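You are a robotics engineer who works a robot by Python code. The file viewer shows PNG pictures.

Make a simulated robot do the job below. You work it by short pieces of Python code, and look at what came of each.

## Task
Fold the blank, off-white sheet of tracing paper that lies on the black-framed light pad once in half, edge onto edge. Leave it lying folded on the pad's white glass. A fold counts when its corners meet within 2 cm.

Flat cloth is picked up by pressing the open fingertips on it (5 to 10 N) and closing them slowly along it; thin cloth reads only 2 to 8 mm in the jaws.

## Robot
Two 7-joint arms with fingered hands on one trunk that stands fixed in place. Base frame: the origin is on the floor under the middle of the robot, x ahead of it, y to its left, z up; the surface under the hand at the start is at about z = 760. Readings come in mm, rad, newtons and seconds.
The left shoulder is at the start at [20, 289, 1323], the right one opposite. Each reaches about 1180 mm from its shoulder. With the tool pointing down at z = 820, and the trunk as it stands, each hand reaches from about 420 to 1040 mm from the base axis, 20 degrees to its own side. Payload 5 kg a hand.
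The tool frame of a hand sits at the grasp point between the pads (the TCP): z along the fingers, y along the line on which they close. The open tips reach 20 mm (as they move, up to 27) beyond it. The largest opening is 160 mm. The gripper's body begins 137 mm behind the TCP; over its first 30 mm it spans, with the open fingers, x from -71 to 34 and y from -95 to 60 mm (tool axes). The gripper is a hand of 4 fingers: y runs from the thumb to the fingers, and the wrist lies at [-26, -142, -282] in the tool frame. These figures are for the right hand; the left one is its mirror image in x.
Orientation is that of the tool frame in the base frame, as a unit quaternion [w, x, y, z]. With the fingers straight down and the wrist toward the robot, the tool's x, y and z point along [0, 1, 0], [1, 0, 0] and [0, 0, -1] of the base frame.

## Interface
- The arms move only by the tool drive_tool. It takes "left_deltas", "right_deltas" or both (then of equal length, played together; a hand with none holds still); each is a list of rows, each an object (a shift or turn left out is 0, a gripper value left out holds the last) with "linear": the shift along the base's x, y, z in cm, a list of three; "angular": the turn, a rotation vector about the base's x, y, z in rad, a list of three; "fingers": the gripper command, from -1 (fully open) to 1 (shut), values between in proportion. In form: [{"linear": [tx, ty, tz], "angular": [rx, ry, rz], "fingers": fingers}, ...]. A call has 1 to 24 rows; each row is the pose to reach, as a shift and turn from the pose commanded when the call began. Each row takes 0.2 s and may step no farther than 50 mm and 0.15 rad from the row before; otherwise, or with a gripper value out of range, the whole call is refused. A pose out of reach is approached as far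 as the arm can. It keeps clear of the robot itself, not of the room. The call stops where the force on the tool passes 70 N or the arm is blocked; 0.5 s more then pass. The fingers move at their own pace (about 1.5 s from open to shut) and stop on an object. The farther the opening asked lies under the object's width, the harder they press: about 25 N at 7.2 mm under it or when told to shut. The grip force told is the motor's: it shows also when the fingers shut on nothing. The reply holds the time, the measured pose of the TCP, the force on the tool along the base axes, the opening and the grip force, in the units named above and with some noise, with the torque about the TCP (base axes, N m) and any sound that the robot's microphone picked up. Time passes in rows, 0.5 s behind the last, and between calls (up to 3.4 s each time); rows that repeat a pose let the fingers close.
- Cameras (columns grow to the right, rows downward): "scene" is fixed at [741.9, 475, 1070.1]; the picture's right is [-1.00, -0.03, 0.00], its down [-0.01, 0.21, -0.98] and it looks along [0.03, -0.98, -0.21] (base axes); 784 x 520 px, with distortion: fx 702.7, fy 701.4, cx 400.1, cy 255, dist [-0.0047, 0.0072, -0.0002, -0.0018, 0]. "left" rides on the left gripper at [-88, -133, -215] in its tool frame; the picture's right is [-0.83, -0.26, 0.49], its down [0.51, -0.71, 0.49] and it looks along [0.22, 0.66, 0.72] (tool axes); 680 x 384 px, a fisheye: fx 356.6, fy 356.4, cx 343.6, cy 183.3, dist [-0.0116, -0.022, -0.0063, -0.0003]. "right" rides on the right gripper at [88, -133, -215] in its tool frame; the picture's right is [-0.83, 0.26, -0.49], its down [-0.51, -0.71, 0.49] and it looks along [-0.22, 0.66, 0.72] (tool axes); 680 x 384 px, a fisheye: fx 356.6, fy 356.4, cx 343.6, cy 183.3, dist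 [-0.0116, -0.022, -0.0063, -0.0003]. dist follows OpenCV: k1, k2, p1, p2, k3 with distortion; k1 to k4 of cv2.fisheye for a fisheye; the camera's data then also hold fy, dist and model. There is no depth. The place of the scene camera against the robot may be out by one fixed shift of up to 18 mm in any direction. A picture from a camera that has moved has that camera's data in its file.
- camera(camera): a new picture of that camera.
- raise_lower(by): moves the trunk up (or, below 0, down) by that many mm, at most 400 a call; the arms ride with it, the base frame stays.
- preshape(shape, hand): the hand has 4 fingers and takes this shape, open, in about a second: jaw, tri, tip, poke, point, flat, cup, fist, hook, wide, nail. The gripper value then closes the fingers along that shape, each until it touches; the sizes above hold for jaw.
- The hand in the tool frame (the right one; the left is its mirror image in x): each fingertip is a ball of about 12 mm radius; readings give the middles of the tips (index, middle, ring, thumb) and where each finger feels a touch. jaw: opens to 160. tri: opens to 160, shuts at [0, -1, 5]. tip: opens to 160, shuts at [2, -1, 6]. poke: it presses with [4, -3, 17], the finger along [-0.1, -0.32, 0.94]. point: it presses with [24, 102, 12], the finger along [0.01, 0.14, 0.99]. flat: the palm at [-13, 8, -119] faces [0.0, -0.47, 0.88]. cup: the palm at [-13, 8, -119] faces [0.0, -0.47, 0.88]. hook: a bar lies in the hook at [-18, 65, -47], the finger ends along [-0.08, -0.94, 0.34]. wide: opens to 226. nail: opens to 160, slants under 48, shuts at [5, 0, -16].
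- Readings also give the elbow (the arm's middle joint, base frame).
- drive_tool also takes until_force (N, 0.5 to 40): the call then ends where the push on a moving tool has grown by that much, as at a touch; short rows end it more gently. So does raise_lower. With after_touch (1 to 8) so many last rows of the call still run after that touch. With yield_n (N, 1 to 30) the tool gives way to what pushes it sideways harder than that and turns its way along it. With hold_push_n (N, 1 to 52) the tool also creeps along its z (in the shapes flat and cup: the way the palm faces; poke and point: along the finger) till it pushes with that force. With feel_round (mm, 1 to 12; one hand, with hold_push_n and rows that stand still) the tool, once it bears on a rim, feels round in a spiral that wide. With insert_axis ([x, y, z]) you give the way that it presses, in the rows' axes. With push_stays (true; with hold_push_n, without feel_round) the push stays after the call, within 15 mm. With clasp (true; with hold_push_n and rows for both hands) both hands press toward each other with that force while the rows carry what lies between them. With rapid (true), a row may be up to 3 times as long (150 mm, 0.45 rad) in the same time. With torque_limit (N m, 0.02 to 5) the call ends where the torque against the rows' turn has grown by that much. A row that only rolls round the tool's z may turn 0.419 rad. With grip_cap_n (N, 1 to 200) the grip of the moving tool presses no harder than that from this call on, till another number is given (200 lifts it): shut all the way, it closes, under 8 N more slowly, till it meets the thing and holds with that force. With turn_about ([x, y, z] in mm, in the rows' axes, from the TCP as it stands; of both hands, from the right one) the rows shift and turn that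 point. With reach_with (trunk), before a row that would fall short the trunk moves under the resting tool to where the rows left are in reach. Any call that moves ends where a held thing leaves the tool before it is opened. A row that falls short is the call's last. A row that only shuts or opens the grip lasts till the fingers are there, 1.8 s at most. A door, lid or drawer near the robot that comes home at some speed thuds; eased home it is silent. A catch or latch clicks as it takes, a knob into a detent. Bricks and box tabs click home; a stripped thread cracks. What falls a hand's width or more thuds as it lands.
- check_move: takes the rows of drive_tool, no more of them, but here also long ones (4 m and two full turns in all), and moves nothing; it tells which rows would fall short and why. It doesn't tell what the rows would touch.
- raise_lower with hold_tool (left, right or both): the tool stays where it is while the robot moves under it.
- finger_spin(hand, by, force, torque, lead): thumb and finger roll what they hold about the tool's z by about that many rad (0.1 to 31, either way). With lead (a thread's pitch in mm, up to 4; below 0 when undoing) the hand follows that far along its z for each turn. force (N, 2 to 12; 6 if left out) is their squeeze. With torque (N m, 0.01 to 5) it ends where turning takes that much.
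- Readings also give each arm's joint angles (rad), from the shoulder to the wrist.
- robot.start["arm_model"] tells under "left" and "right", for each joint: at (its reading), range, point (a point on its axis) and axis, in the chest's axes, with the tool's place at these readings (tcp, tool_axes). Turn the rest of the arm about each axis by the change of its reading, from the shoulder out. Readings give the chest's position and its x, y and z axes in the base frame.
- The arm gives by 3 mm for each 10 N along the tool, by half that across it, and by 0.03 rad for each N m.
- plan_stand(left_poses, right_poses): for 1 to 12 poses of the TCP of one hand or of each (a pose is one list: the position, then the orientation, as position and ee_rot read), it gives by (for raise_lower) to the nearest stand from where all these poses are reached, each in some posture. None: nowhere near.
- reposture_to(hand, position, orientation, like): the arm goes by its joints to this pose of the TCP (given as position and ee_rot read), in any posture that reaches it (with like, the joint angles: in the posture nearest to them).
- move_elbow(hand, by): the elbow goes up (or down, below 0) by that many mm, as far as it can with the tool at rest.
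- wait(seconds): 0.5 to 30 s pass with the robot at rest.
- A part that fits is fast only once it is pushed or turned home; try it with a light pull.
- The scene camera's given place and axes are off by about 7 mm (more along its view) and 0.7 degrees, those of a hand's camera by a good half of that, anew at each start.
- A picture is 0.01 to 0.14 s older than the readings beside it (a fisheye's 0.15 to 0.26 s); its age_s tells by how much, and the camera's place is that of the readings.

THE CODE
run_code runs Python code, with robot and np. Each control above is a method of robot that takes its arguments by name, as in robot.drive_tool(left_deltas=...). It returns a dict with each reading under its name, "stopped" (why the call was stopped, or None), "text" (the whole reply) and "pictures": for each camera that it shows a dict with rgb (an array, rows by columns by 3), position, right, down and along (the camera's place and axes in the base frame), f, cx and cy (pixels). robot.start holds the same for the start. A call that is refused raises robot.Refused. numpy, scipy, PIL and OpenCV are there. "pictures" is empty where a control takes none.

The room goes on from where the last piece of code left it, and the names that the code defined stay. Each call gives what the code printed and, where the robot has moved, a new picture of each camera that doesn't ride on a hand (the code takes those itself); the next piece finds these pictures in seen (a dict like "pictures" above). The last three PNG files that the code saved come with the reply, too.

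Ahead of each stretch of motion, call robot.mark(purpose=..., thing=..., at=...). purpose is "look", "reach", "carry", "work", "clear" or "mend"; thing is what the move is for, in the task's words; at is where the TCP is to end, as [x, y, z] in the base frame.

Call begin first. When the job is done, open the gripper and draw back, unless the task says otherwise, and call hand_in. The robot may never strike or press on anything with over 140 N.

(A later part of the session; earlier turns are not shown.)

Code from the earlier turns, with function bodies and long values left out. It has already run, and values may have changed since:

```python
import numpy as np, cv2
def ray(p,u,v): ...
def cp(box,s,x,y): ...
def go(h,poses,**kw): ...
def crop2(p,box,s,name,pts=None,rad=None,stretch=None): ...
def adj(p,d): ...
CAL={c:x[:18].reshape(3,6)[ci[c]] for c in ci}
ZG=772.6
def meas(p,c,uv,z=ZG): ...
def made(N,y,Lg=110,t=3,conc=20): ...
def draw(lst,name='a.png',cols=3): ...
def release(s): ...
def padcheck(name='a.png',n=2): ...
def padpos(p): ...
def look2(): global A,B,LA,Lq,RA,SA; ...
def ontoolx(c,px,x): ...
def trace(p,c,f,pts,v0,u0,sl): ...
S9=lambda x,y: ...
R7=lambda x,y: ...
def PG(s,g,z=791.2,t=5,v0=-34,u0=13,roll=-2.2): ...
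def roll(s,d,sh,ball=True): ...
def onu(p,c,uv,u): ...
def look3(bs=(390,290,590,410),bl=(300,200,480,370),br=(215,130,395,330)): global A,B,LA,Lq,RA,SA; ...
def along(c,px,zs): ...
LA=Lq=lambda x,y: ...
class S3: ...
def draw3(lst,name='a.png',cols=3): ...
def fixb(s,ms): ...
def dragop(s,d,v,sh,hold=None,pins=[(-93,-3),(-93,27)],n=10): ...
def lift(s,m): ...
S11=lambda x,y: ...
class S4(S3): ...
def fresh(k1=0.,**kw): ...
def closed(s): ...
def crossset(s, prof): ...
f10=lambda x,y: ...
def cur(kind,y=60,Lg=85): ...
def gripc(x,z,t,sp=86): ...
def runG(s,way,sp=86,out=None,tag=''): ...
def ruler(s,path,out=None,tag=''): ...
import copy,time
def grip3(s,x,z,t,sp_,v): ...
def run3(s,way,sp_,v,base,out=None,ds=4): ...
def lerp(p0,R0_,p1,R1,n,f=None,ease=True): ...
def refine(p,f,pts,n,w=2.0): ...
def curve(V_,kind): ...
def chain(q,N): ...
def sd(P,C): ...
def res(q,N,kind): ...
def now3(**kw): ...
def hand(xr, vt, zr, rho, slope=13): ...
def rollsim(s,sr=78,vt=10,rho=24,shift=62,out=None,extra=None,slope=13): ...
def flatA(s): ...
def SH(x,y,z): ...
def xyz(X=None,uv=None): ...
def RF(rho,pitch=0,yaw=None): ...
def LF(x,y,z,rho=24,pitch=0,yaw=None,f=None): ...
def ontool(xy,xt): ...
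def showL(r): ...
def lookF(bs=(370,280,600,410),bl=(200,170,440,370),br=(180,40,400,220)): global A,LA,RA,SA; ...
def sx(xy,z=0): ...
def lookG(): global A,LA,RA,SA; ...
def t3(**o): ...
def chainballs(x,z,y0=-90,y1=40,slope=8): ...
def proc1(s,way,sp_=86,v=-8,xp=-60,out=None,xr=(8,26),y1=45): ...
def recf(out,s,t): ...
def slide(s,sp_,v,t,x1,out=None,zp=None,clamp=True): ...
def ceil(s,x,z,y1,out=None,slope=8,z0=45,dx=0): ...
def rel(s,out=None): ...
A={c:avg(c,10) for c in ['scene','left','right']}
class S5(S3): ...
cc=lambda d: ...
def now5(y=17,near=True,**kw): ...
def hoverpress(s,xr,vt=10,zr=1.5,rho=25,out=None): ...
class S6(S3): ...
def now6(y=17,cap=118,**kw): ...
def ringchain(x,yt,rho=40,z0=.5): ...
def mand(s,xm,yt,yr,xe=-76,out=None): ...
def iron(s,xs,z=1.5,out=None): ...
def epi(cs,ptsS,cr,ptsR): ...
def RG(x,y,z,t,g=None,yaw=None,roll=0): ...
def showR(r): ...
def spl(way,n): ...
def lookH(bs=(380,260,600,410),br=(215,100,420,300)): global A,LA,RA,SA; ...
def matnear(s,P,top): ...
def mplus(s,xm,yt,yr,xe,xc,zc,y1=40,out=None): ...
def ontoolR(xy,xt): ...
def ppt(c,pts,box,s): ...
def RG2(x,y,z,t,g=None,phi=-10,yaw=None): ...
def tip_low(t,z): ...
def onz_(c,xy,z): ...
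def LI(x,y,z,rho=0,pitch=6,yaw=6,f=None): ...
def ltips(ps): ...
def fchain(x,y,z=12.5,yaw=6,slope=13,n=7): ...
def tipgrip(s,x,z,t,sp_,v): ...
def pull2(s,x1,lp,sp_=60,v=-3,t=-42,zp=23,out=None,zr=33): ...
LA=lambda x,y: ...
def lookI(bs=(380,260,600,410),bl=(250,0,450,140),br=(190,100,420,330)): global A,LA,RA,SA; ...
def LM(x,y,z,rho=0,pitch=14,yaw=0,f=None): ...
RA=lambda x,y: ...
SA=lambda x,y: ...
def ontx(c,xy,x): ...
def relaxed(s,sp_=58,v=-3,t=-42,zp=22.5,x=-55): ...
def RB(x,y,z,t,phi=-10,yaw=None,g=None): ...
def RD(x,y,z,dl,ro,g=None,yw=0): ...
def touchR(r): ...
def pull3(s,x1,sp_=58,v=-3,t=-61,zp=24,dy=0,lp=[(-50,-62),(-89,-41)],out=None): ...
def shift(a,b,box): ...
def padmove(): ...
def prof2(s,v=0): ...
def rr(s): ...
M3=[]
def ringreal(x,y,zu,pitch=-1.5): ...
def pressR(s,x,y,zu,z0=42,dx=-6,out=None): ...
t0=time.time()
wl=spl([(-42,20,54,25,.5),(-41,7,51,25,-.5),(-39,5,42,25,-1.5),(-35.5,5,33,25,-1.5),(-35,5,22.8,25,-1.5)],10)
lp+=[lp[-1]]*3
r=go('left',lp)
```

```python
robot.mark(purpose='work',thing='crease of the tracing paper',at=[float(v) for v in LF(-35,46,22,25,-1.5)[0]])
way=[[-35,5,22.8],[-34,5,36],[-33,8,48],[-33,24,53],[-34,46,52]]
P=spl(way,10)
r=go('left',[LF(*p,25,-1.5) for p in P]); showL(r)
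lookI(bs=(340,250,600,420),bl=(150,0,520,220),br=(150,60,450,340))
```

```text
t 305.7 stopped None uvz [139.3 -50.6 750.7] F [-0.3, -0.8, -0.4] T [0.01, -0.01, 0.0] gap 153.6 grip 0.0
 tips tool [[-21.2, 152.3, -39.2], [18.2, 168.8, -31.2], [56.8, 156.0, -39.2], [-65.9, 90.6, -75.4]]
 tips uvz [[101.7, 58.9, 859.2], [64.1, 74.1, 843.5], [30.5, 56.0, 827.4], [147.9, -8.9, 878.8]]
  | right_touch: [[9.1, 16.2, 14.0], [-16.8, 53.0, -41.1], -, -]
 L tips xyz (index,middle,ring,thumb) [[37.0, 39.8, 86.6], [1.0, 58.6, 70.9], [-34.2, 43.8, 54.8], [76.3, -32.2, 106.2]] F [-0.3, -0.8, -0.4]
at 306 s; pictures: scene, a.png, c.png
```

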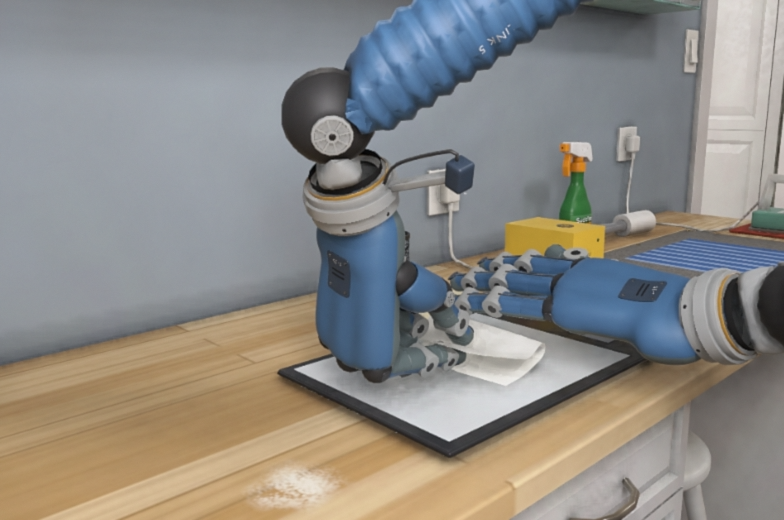

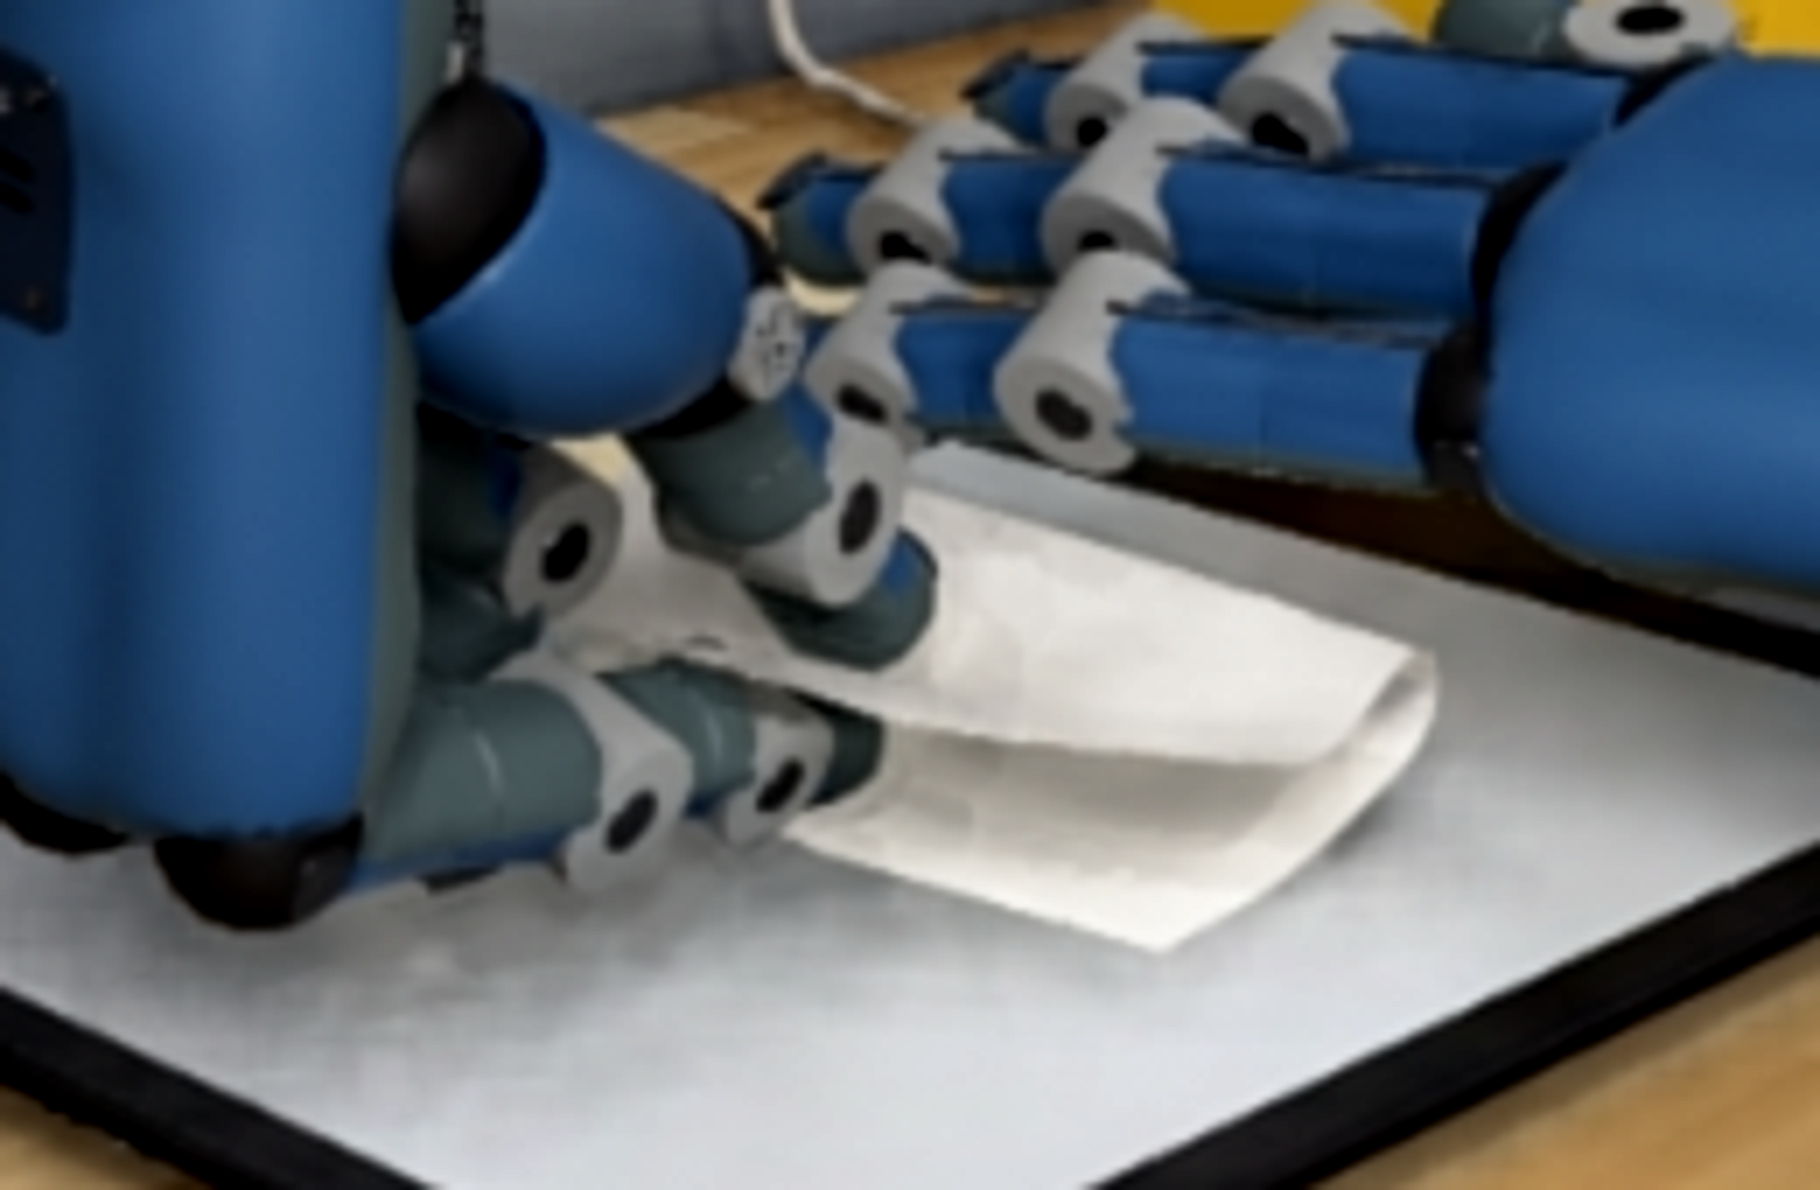

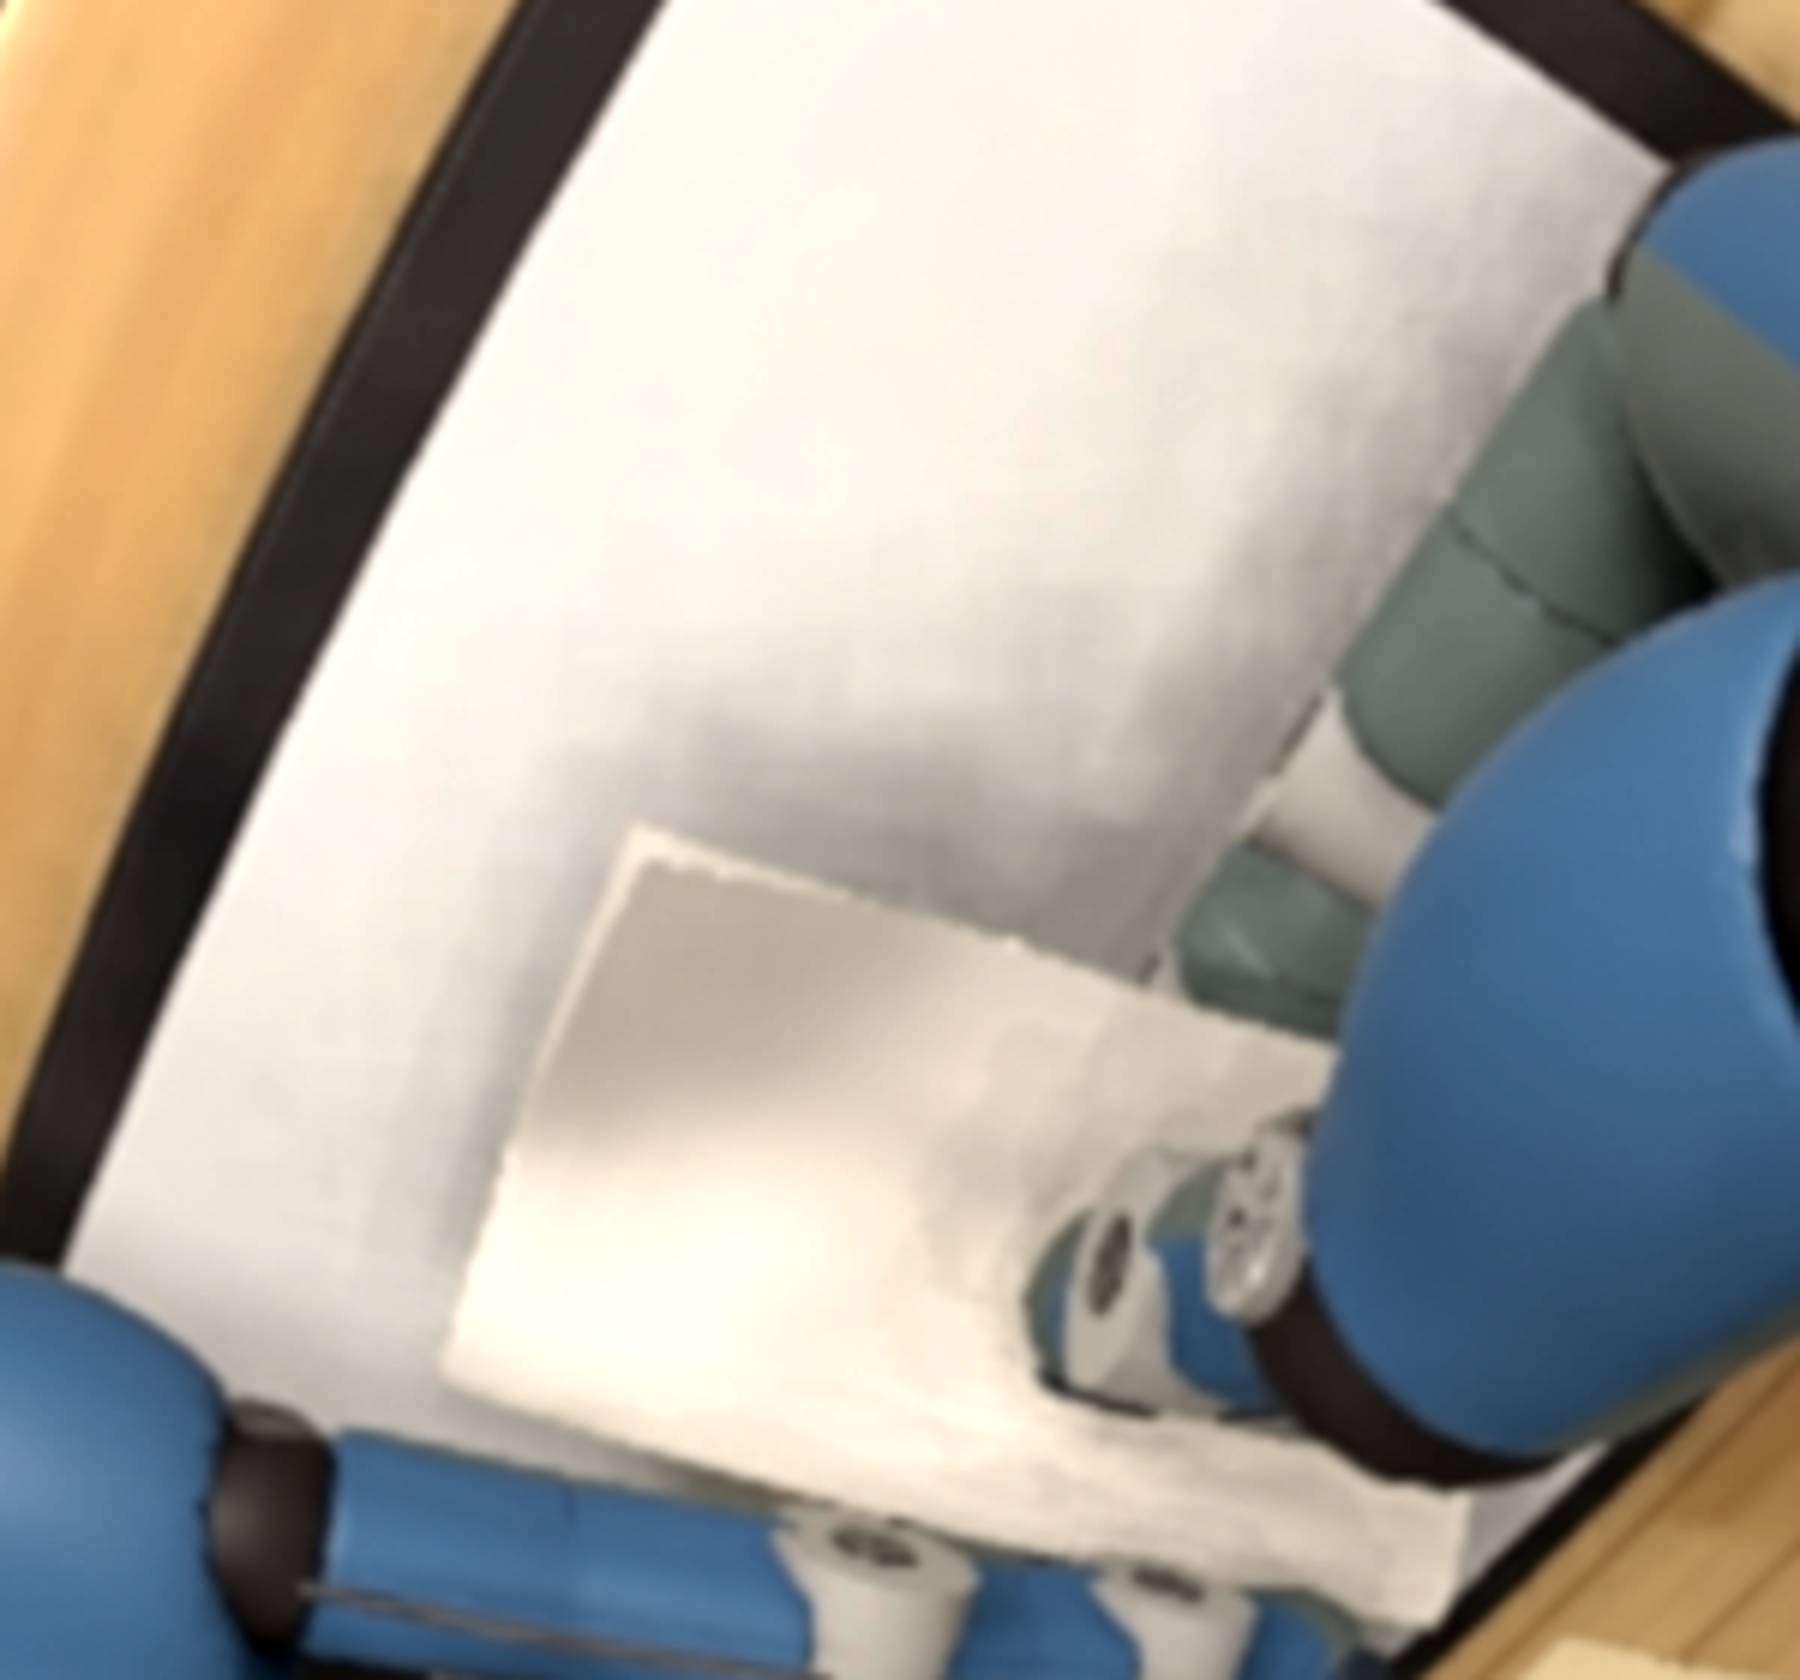

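```python
print('bottom near',t3(scene=SA(1160,950),right=RA(635,822)), sx((1160,950)))
print('flap near',t3(scene=SA(1325,757),right=RA(648,858)))
epi('scene',[(1325,757),(1365,705),(1410,648)],'right',[(648,858),(590,970),(545,1080),(510,1160),(475,1260),(450,1340)])
epi('scene',[(1410,648),(1432,660),(1438,700),(1410,745)],'right',[(450,1340),(443,1365),(460,1385)])
crop2(A['scene'],(490,325,560,395),18,'a.png',stretch=(90,250))
crop2(A['left'],(130,0,560,260),4,'b.png',stretch=(40,235))
```

```text
bottom near (array([-228.2,  -96.3,  134.3]), [34.8, 34.8]) [-97.8 -73.3   0. ]
flap near (array([-227.2,  -96.9,  137. ]), [32.9, 32.9])
(648, 858) []
(590, 970) []
(545, 1080) []
(510, 1160) []
(475, 1260) [[-45.2, -76.0, 23.5]]
(450, 1340) [[-34.6, -76.2, 28.2]]
(450, 1340) [[-19.4, -73.8, 12.8]]
(443, 1365) [[-16.7, -73.9, 15.3]]
(460, 1385) [[-10.0, -70.1, 11.7]]
at 306 s; pictures: a.png, b.png
```

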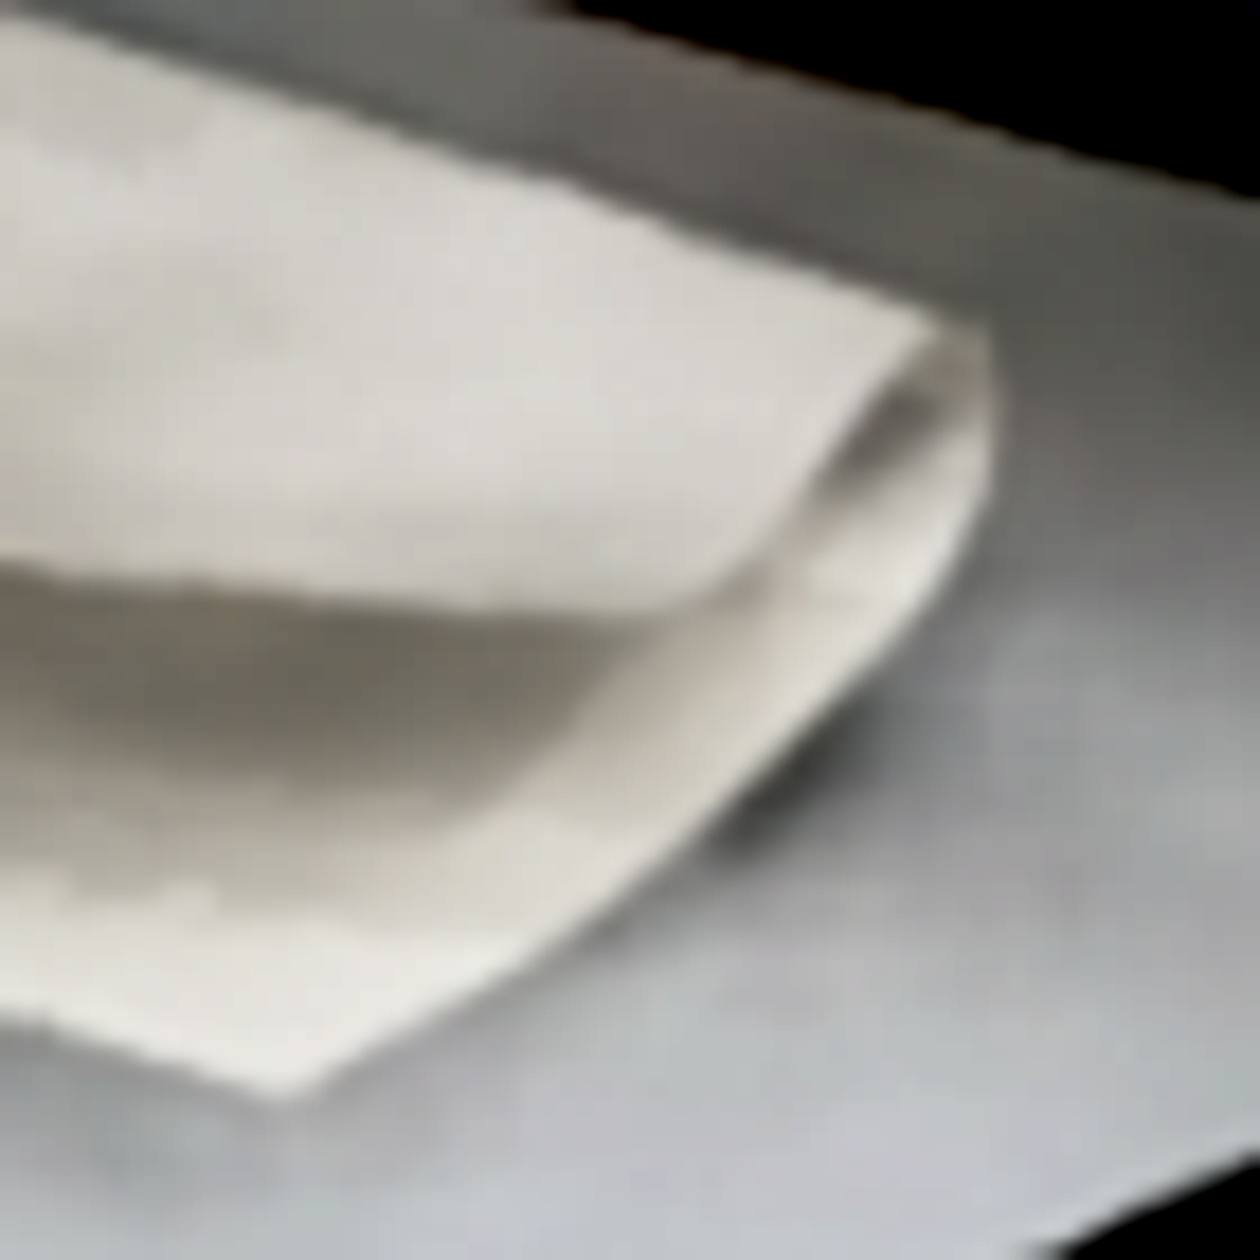

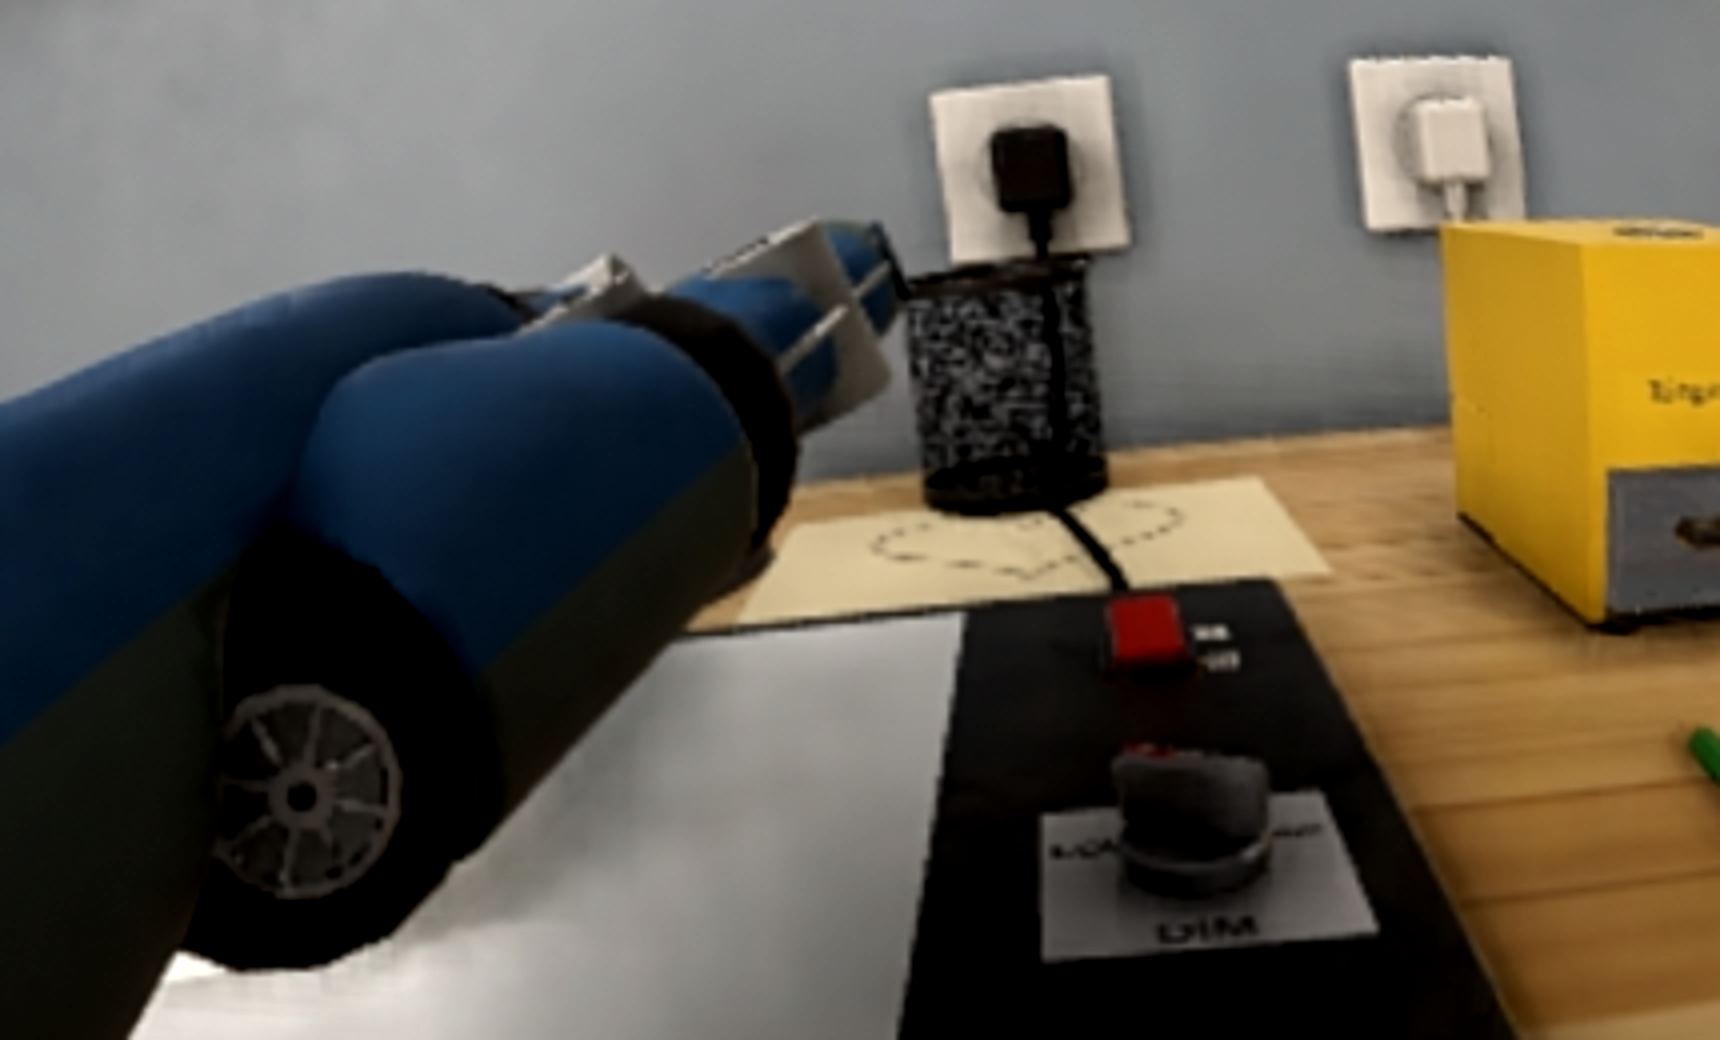

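```python
print('bottom near',t3(scene=(1160,950),right=(635,822)))
print('flap near',t3(scene=(1325,757),right=(648,858)))
def ony(c,px,y):
    o,d=ray(adj(A[c],CAL[c]),*px)
    n=SH(0,1,0)-SH(0,0,0); t=((SH(0,y,0)-o)@n)/(d@n); return xyz(o+t*d)
bs=(490,325,560,395)
for q in [(285,1100),(450,1010),(600,915),(750,790),(880,665),(950,570),(995,460),(1000,390),(985,330),(940,325),(880,390),(800,500),(740,570),(680,612)]:
    print(q,ony('scene',cp(bs,18,*q),-74.5))
```

```text
bottom near (array([-100.8,  -74.5,    1.2]), [0.5, 0.5])
flap near (array([-106.7,  -88.2,   34.5]), [15.1, 15.1])
(285, 1100) [-99.6 -74.5   0.5]
(450, 1010) [-81.5 -74.5   0.3]
(600, 915) [-64.4 -74.5   0.9]
(750, 790) [-46.8 -74.5   3.6]
(880, 665) [-31.2 -74.5   7.1]
(950, 570) [-22.8 -74.5  10.9]
(995, 460) [-17.6 -74.5  16.7]
(1000, 390) [-17.2 -74.5  21.2]
(985, 330) [-19.6 -74.4  25.8]
(940, 325) [-25.3 -74.5  27.7]
(880, 390) [-32.5 -74.5  25.5]
(800, 500) [-42.  -74.5  21. ]
(740, 570) [-49.  -74.5  18.5]
(680, 612) [-56.  -74.5  17.9]
at 306 s; pictures: none, as the robot has not moved
```

```python
print('right cam',xyz(A['right']['position']))
pts=[]
for z in [10,15,20,25,30,35,40]:
    X=meas(A['right'],'right',RA(648,858),ZG+z); pts.append(X); print(z,xyz(X))
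crop2(adj(A['scene'],CAL['scene']),(440,315,560,395),14,'a.png',pts=pts,stretch=(90,250))
```

```text
right cam [-230.4 -108.4  220. ]
10 [-102.1  -72.4   10. ]
15 [-105.   -73.2   15. ]
20 [-108.  -74.   20.]
25 [-110.9  -74.8   25. ]
30 [-113.9  -75.6   30. ]
35 [-116.9  -76.5   35. ]
40 [-119.9  -77.3   40. ]
at 306 s; pictures: a.png
```

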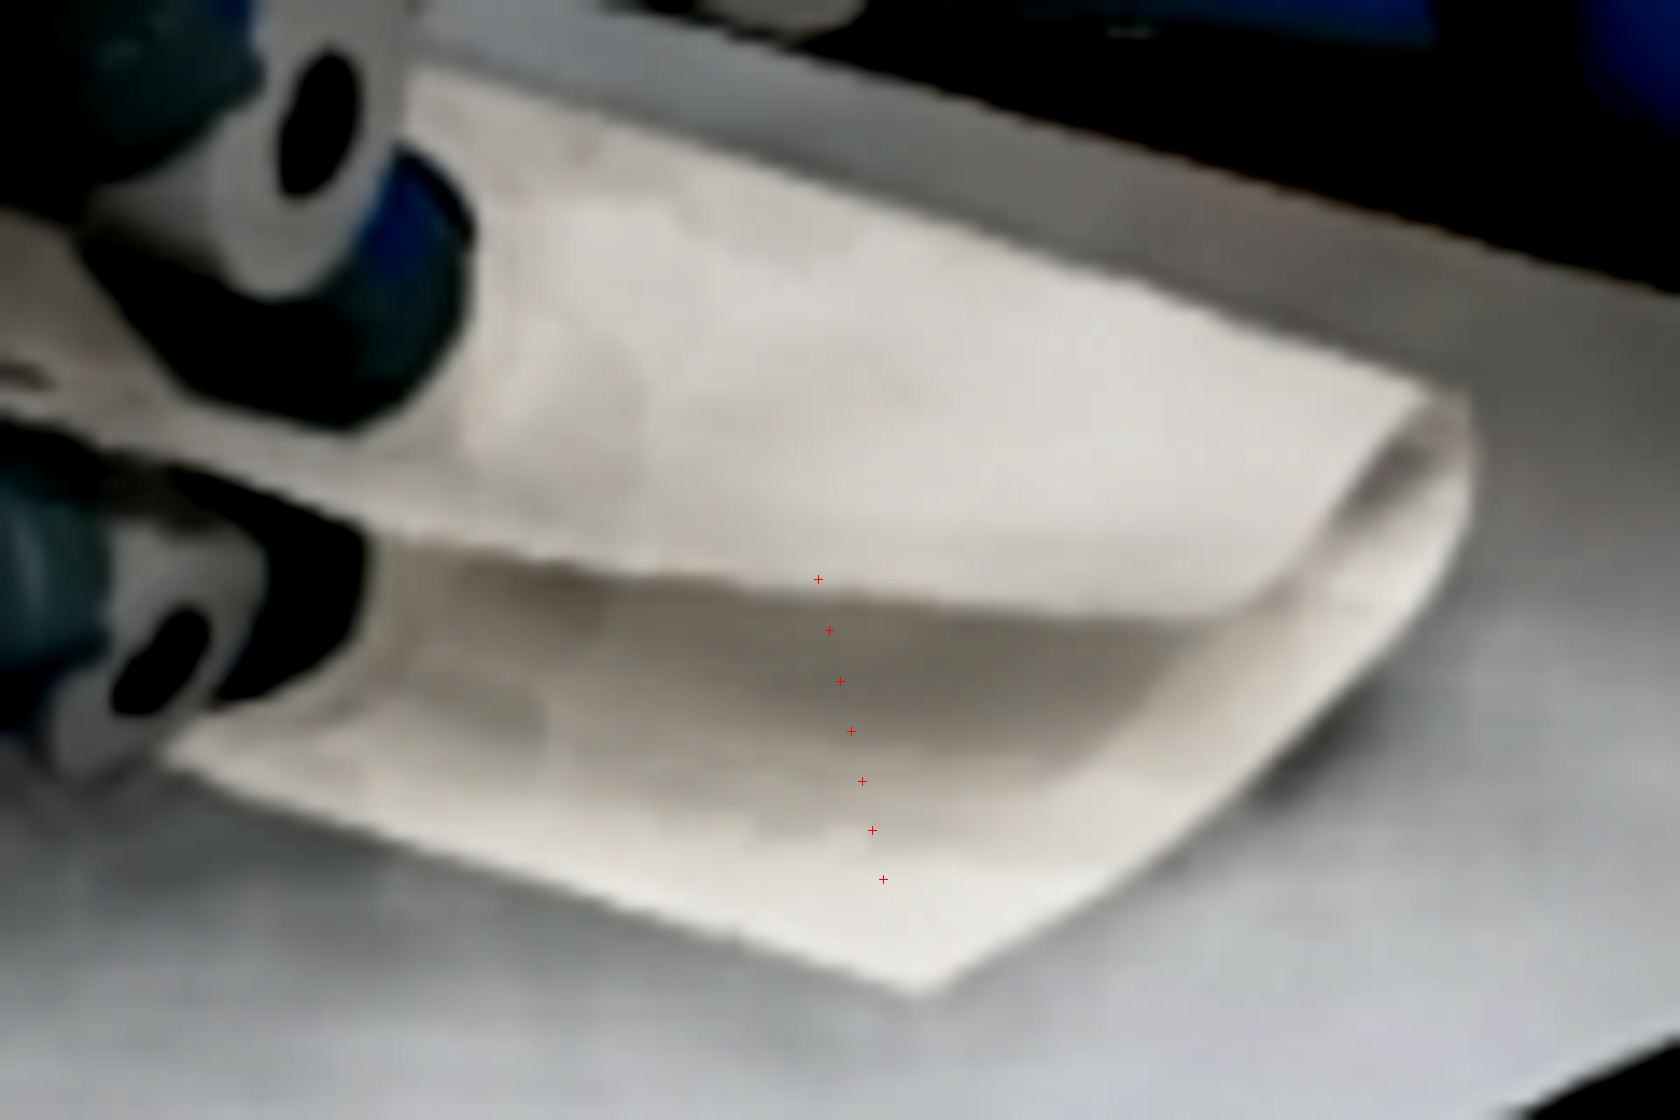

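```python
import time,copy
t0=time.time()
def edge(s,v): return [s.at((q,v))[[0,2]].round(0).astype(int).tolist() for q in np.arange(-6,7)*16.55]
M4={}
for nm,m in M3[:3]:
    s=copy.deepcopy(m); print(nm,'before',edge(s,-73))
    pr_=pressR(s,-36,2.5,12.5); print('  pressed',pr_); print('  held',edge(s,-73)); print('  mid',edge(s,0)); M4[nm]=s
    s2=copy.deepcopy(s); print('  rest B\'',s.rests(-1),'C\'',s.rests(-2),'B',s.rests(1),'C',s.rests(2),'D',s.rests(3)); print('  rel',rel(s2),edge(s2,-73))
    s3=copy.deepcopy(s); pressR(s3,-36,45,12.5,z0=32); pressR(s3,-36,-42,12.5,z0=32); print('  3x held',edge(s3,-73)); print('  rest',s3.rests(-1)); print('  rel',rel(s3),edge(s3,-73))
print(time.time()-t0)
```

```text
cap22 before [[-101, 0], [-84, 0], [-68, 0], [-52, 3], [-37, 10], [-29, 25], [-26, 41], [-41, 35], [-57, 29], [-72, 23], [-89, 25], [-105, 26], [-122, 28]]
  pressed [[[-24, 7], [-25, 24], [-41, 22]], [[-20, 2], [-24, 18], [-40, 13]], [[-19, 4], [-22, 21], [-38, 15]]]
  held [[-100, 0], [-84, 0], [-67, 1], [-51, 2], [-34, 4], [-23, 16], [-23, 33], [-39, 28], [-56, 25], [-72, 23], [-88, 28], [-104, 33], [-120, 37]]
  mid [[-101, 0], [-85, 0], [-68, 1], [-52, 2], [-35, 4], [-22, 14], [-25, 31], [-40, 25], [-56, 22], [-73, 20], [-88, 26], [-104, 31], [-120, 36]]
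  rest B' [45, 54, 62, 70, 75, 75, 72, 68, 65] C' [31, 29, 28, 29, 31, 33, 33, 33, 32] B [0, 0, 0, 0, -3, -5, 0, 0, 0] C [0, 0, 0, 0, 0, 0, 0, 0, 0] D [-25, -25, -25, -25, -25, -25, -25, -25, -25]
  rel [[-13.0, -2.0, 1.0], [-15.0, -2.0, 1.0]] [[-99, 0], [-82, 0], [-66, 0], [-49, 0], [-33, 0], [-19, 9], [-18, 25], [-33, 17], [-47, 10], [-62, 2], [-79, 2], [-95, 1], [-112, 1]]
  3x held [[-100, 0], [-84, 1], [-67, 2], [-51, 3], [-34, 5], [-21, 15], [-24, 31], [-39, 25], [-56, 23], [-72, 22], [-88, 27], [-104, 32], [-119, 37]]
  rest [75, 69, 62, 70, 75, 75, 72, 68, 68]
  rel [[-14.0, -1.0, 1.0], [-15.0, -1.0, 1.0]] [[-99, 0], [-82, 0], [-66, 0], [-49, 0], [-33, 0], [-18, 7], [-20, 24], [-34, 15], [-49, 8], [-64, 1], [-80, 1], [-97, 1], [-113, 1]]
cap30 before [[-101, 0], [-85, 0], [-68, 1], [-52, 5], [-39, 14], [-30, 29], [-27, 45], [-42, 38], [-57, 31], [-73, 24], [-89, 25], [-106, 26], [-122, 28]]
  pressed [[[-26, 9], [-25, 26], [-42, 24]], [[-21, 2], [-24, 18], [-40, 13]], [[-18, 2], [-21, 19], [-36, 14]]]
  held [[-101, 0], [-84, 0], [-68, 2], [-52, 6], [-37, 13], [-26, 25], [-25, 42], [-40, 35], [-56, 30], [-72, 26], [-88, 28], [-105, 31], [-121, 34]]
  mid [[-102, 0], [-85, 0], [-69, 2], [-53, 5], [-37, 11], [-24, 21], [-26, 38], [-41, 31], [-57, 26], [-73, 21], [-89, 25], [-105, 28], [-121, 31]]
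  rest B' [24, 35, 46, 57, 64, 66, 64, 63, 61] C' [12, 12, 12, 12, 13, 13, 13, 12, 10] B [0, 0, 0, 0, 0, 0, 0, 0, 0] C [0, 0, 0, 0, 0, 0, 0, 0, 0] D [-25, -25, -25, -25, -25, -25, -25, -25, -25]
  rel [[-10.0, -1.0, 15.0], [-11.0, -1.0, 11.0]] [[-98, 0], [-82, 0], [-65, 0], [-49, 0], [-32, 1], [-17, 8], [-11, 24], [-27, 20], [-43, 15], [-59, 10], [-75, 11], [-92, 13], [-108, 14]]
  3x held [[-101, 0], [-84, 1], [-68, 4], [-52, 8], [-37, 14], [-23, 23], [-25, 40], [-40, 33], [-56, 28], [-72, 24], [-88, 27], [-104, 30], [-121, 34]]
  rest [68, 62, 54, 57, 64, 66, 64, 63, 63]
  rel [[-10.0, 0.0, 1.0], [-10.0, 0.0, 1.0]] [[-98, 0], [-82, 0], [-65, 0], [-49, 0], [-32, 1], [-16, 5], [-14, 21], [-29, 15], [-44, 8], [-59, 1], [-76, 1], [-92, 1], [-109, 1]]
cap40 before [[-102, 0], [-85, 0], [-69, 0], [-53, 5], [-40, 15], [-31, 29], [-28, 46], [-42, 38], [-57, 31], [-72, 24], [-89, 25], [-105, 26], [-122, 26]]
  pressed [[[-29, 11], [-26, 28], [-42, 26]], [[-21, 2], [-24, 18], [-40, 14]], [[-18, 1], [-19, 17], [-35, 13]]]
  held [[-101, 0], [-85, 0], [-68, 1], [-53, 6], [-39, 15], [-29, 29], [-26, 45], [-41, 38], [-57, 32], [-72, 26], [-89, 28], [-105, 29], [-122, 31]]
  mid [[-102, 0], [-86, 0], [-69, 1], [-53, 5], [-39, 13], [-26, 23], [-26, 40], [-41, 33], [-57, 27], [-72, 22], [-89, 25], [-105, 26], [-122, 28]]
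  rest B' [8, 15, 28, 40, 50, 53, 53, 52, 52] C' [0, 0, 0, 0, 0, 0, 0, 0, 0] B [0, 0, 0, 0, 0, 0, 0, 0, 0] C [0, 0, 0, 0, 0, 0, 0, 0, 0] D [-25, -25, -25, -25, -25, -25, -25, -25, -25]
  rel [[-5.0, -1.0, 11.0], [-6.0, -1.0, 11.0]] [[-98, 0], [-82, 0], [-65, 0], [-49, 0], [-32, 1], [-17, 7], [-6, 20], [-23, 17], [-39, 13], [-54, 8], [-71, 9], [-87, 10], [-104, 11]]
  3x held [[-101, 0], [-85, 0], [-69, 2], [-53, 7], [-39, 16], [-26, 26], [-26, 43], [-41, 36], [-56, 30], [-72, 25], [-88, 26], [-105, 28], [-121, 30]]
  rest [54, 46, 38, 40, 50, 53, 53, 52, 52]
  rel [[-7.0, 1.0, 1.0], [-6.0, 1.0, 3.0]] [[-98, 0], [-82, 0], [-65, 0], [-49, 0], [-32, 1], [-16, 3], [-9, 18], [-25, 14], [-40, 8], [-55, 1], [-72, 1], [-88, 1], [-105, 1]]
7.029629707336426
at 306 s; pictures: none, as the robot has not moved
```

```python
def onx(c,px,x):
    o,d=ray(adj(A[c],CAL[c]),*px)
    n=SH(1,0,0)-SH(0,0,0); t=((SH(x,0,0)-o)@n)/(d@n); return xyz(o+t*d)
bs=(440,315,560,395)
for q in [(1430,392),(1200,310),(1000,235),(800,170),(600,112),(420,62)]:
    print(q,onx('scene',cp(bs,14,*q),-24.5))
for q in [(445,1365),(700,1470),(1000,1550),(1290,1590),(1430,1630),(1470,1490)]:
    print(q,[onz_('right',q,z).tolist() for z in (15,28)])
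crop2(A['right'],(300,250,430,350),12,'c.png',stretch=(120,255))
crop2(A['scene'],(400,290,500,370),16,'a.png',stretch=(60,250))
```

```text
(1430, 392) [-24.5 -74.   27.5]
(1200, 310) [-24.5 -52.9  29.7]
(1000, 235) [-24.5 -33.9  32.1]
(800, 170) [-24.5 -14.4  33.6]
(600, 112) [-24.5   5.7  34.6]
(420, 62) [-24.5  24.3  35.3]
(445, 1365) [[-16.5, -73.5, 15.0], [-29.6, -75.7, 28.0]]
(700, 1470) [[-9.0, -33.5, 15.0], [-22.6, -38.0, 28.0]]
(1000, 1550) [[-6.3, 15.3, 15.0], [-20.1, 7.7, 28.0]]
(1290, 1590) [[-9.6, 64.6, 15.0], [-23.2, 54.1, 28.0]]
(1430, 1630) [[-5.3, 94.6, 15.0], [-19.2, 82.2, 28.0]]
(1470, 1490) [[-39.1, 81.3, 15.0], [-50.8, 69.7, 28.0]]
at 306 s; pictures: c.png, a.png
```

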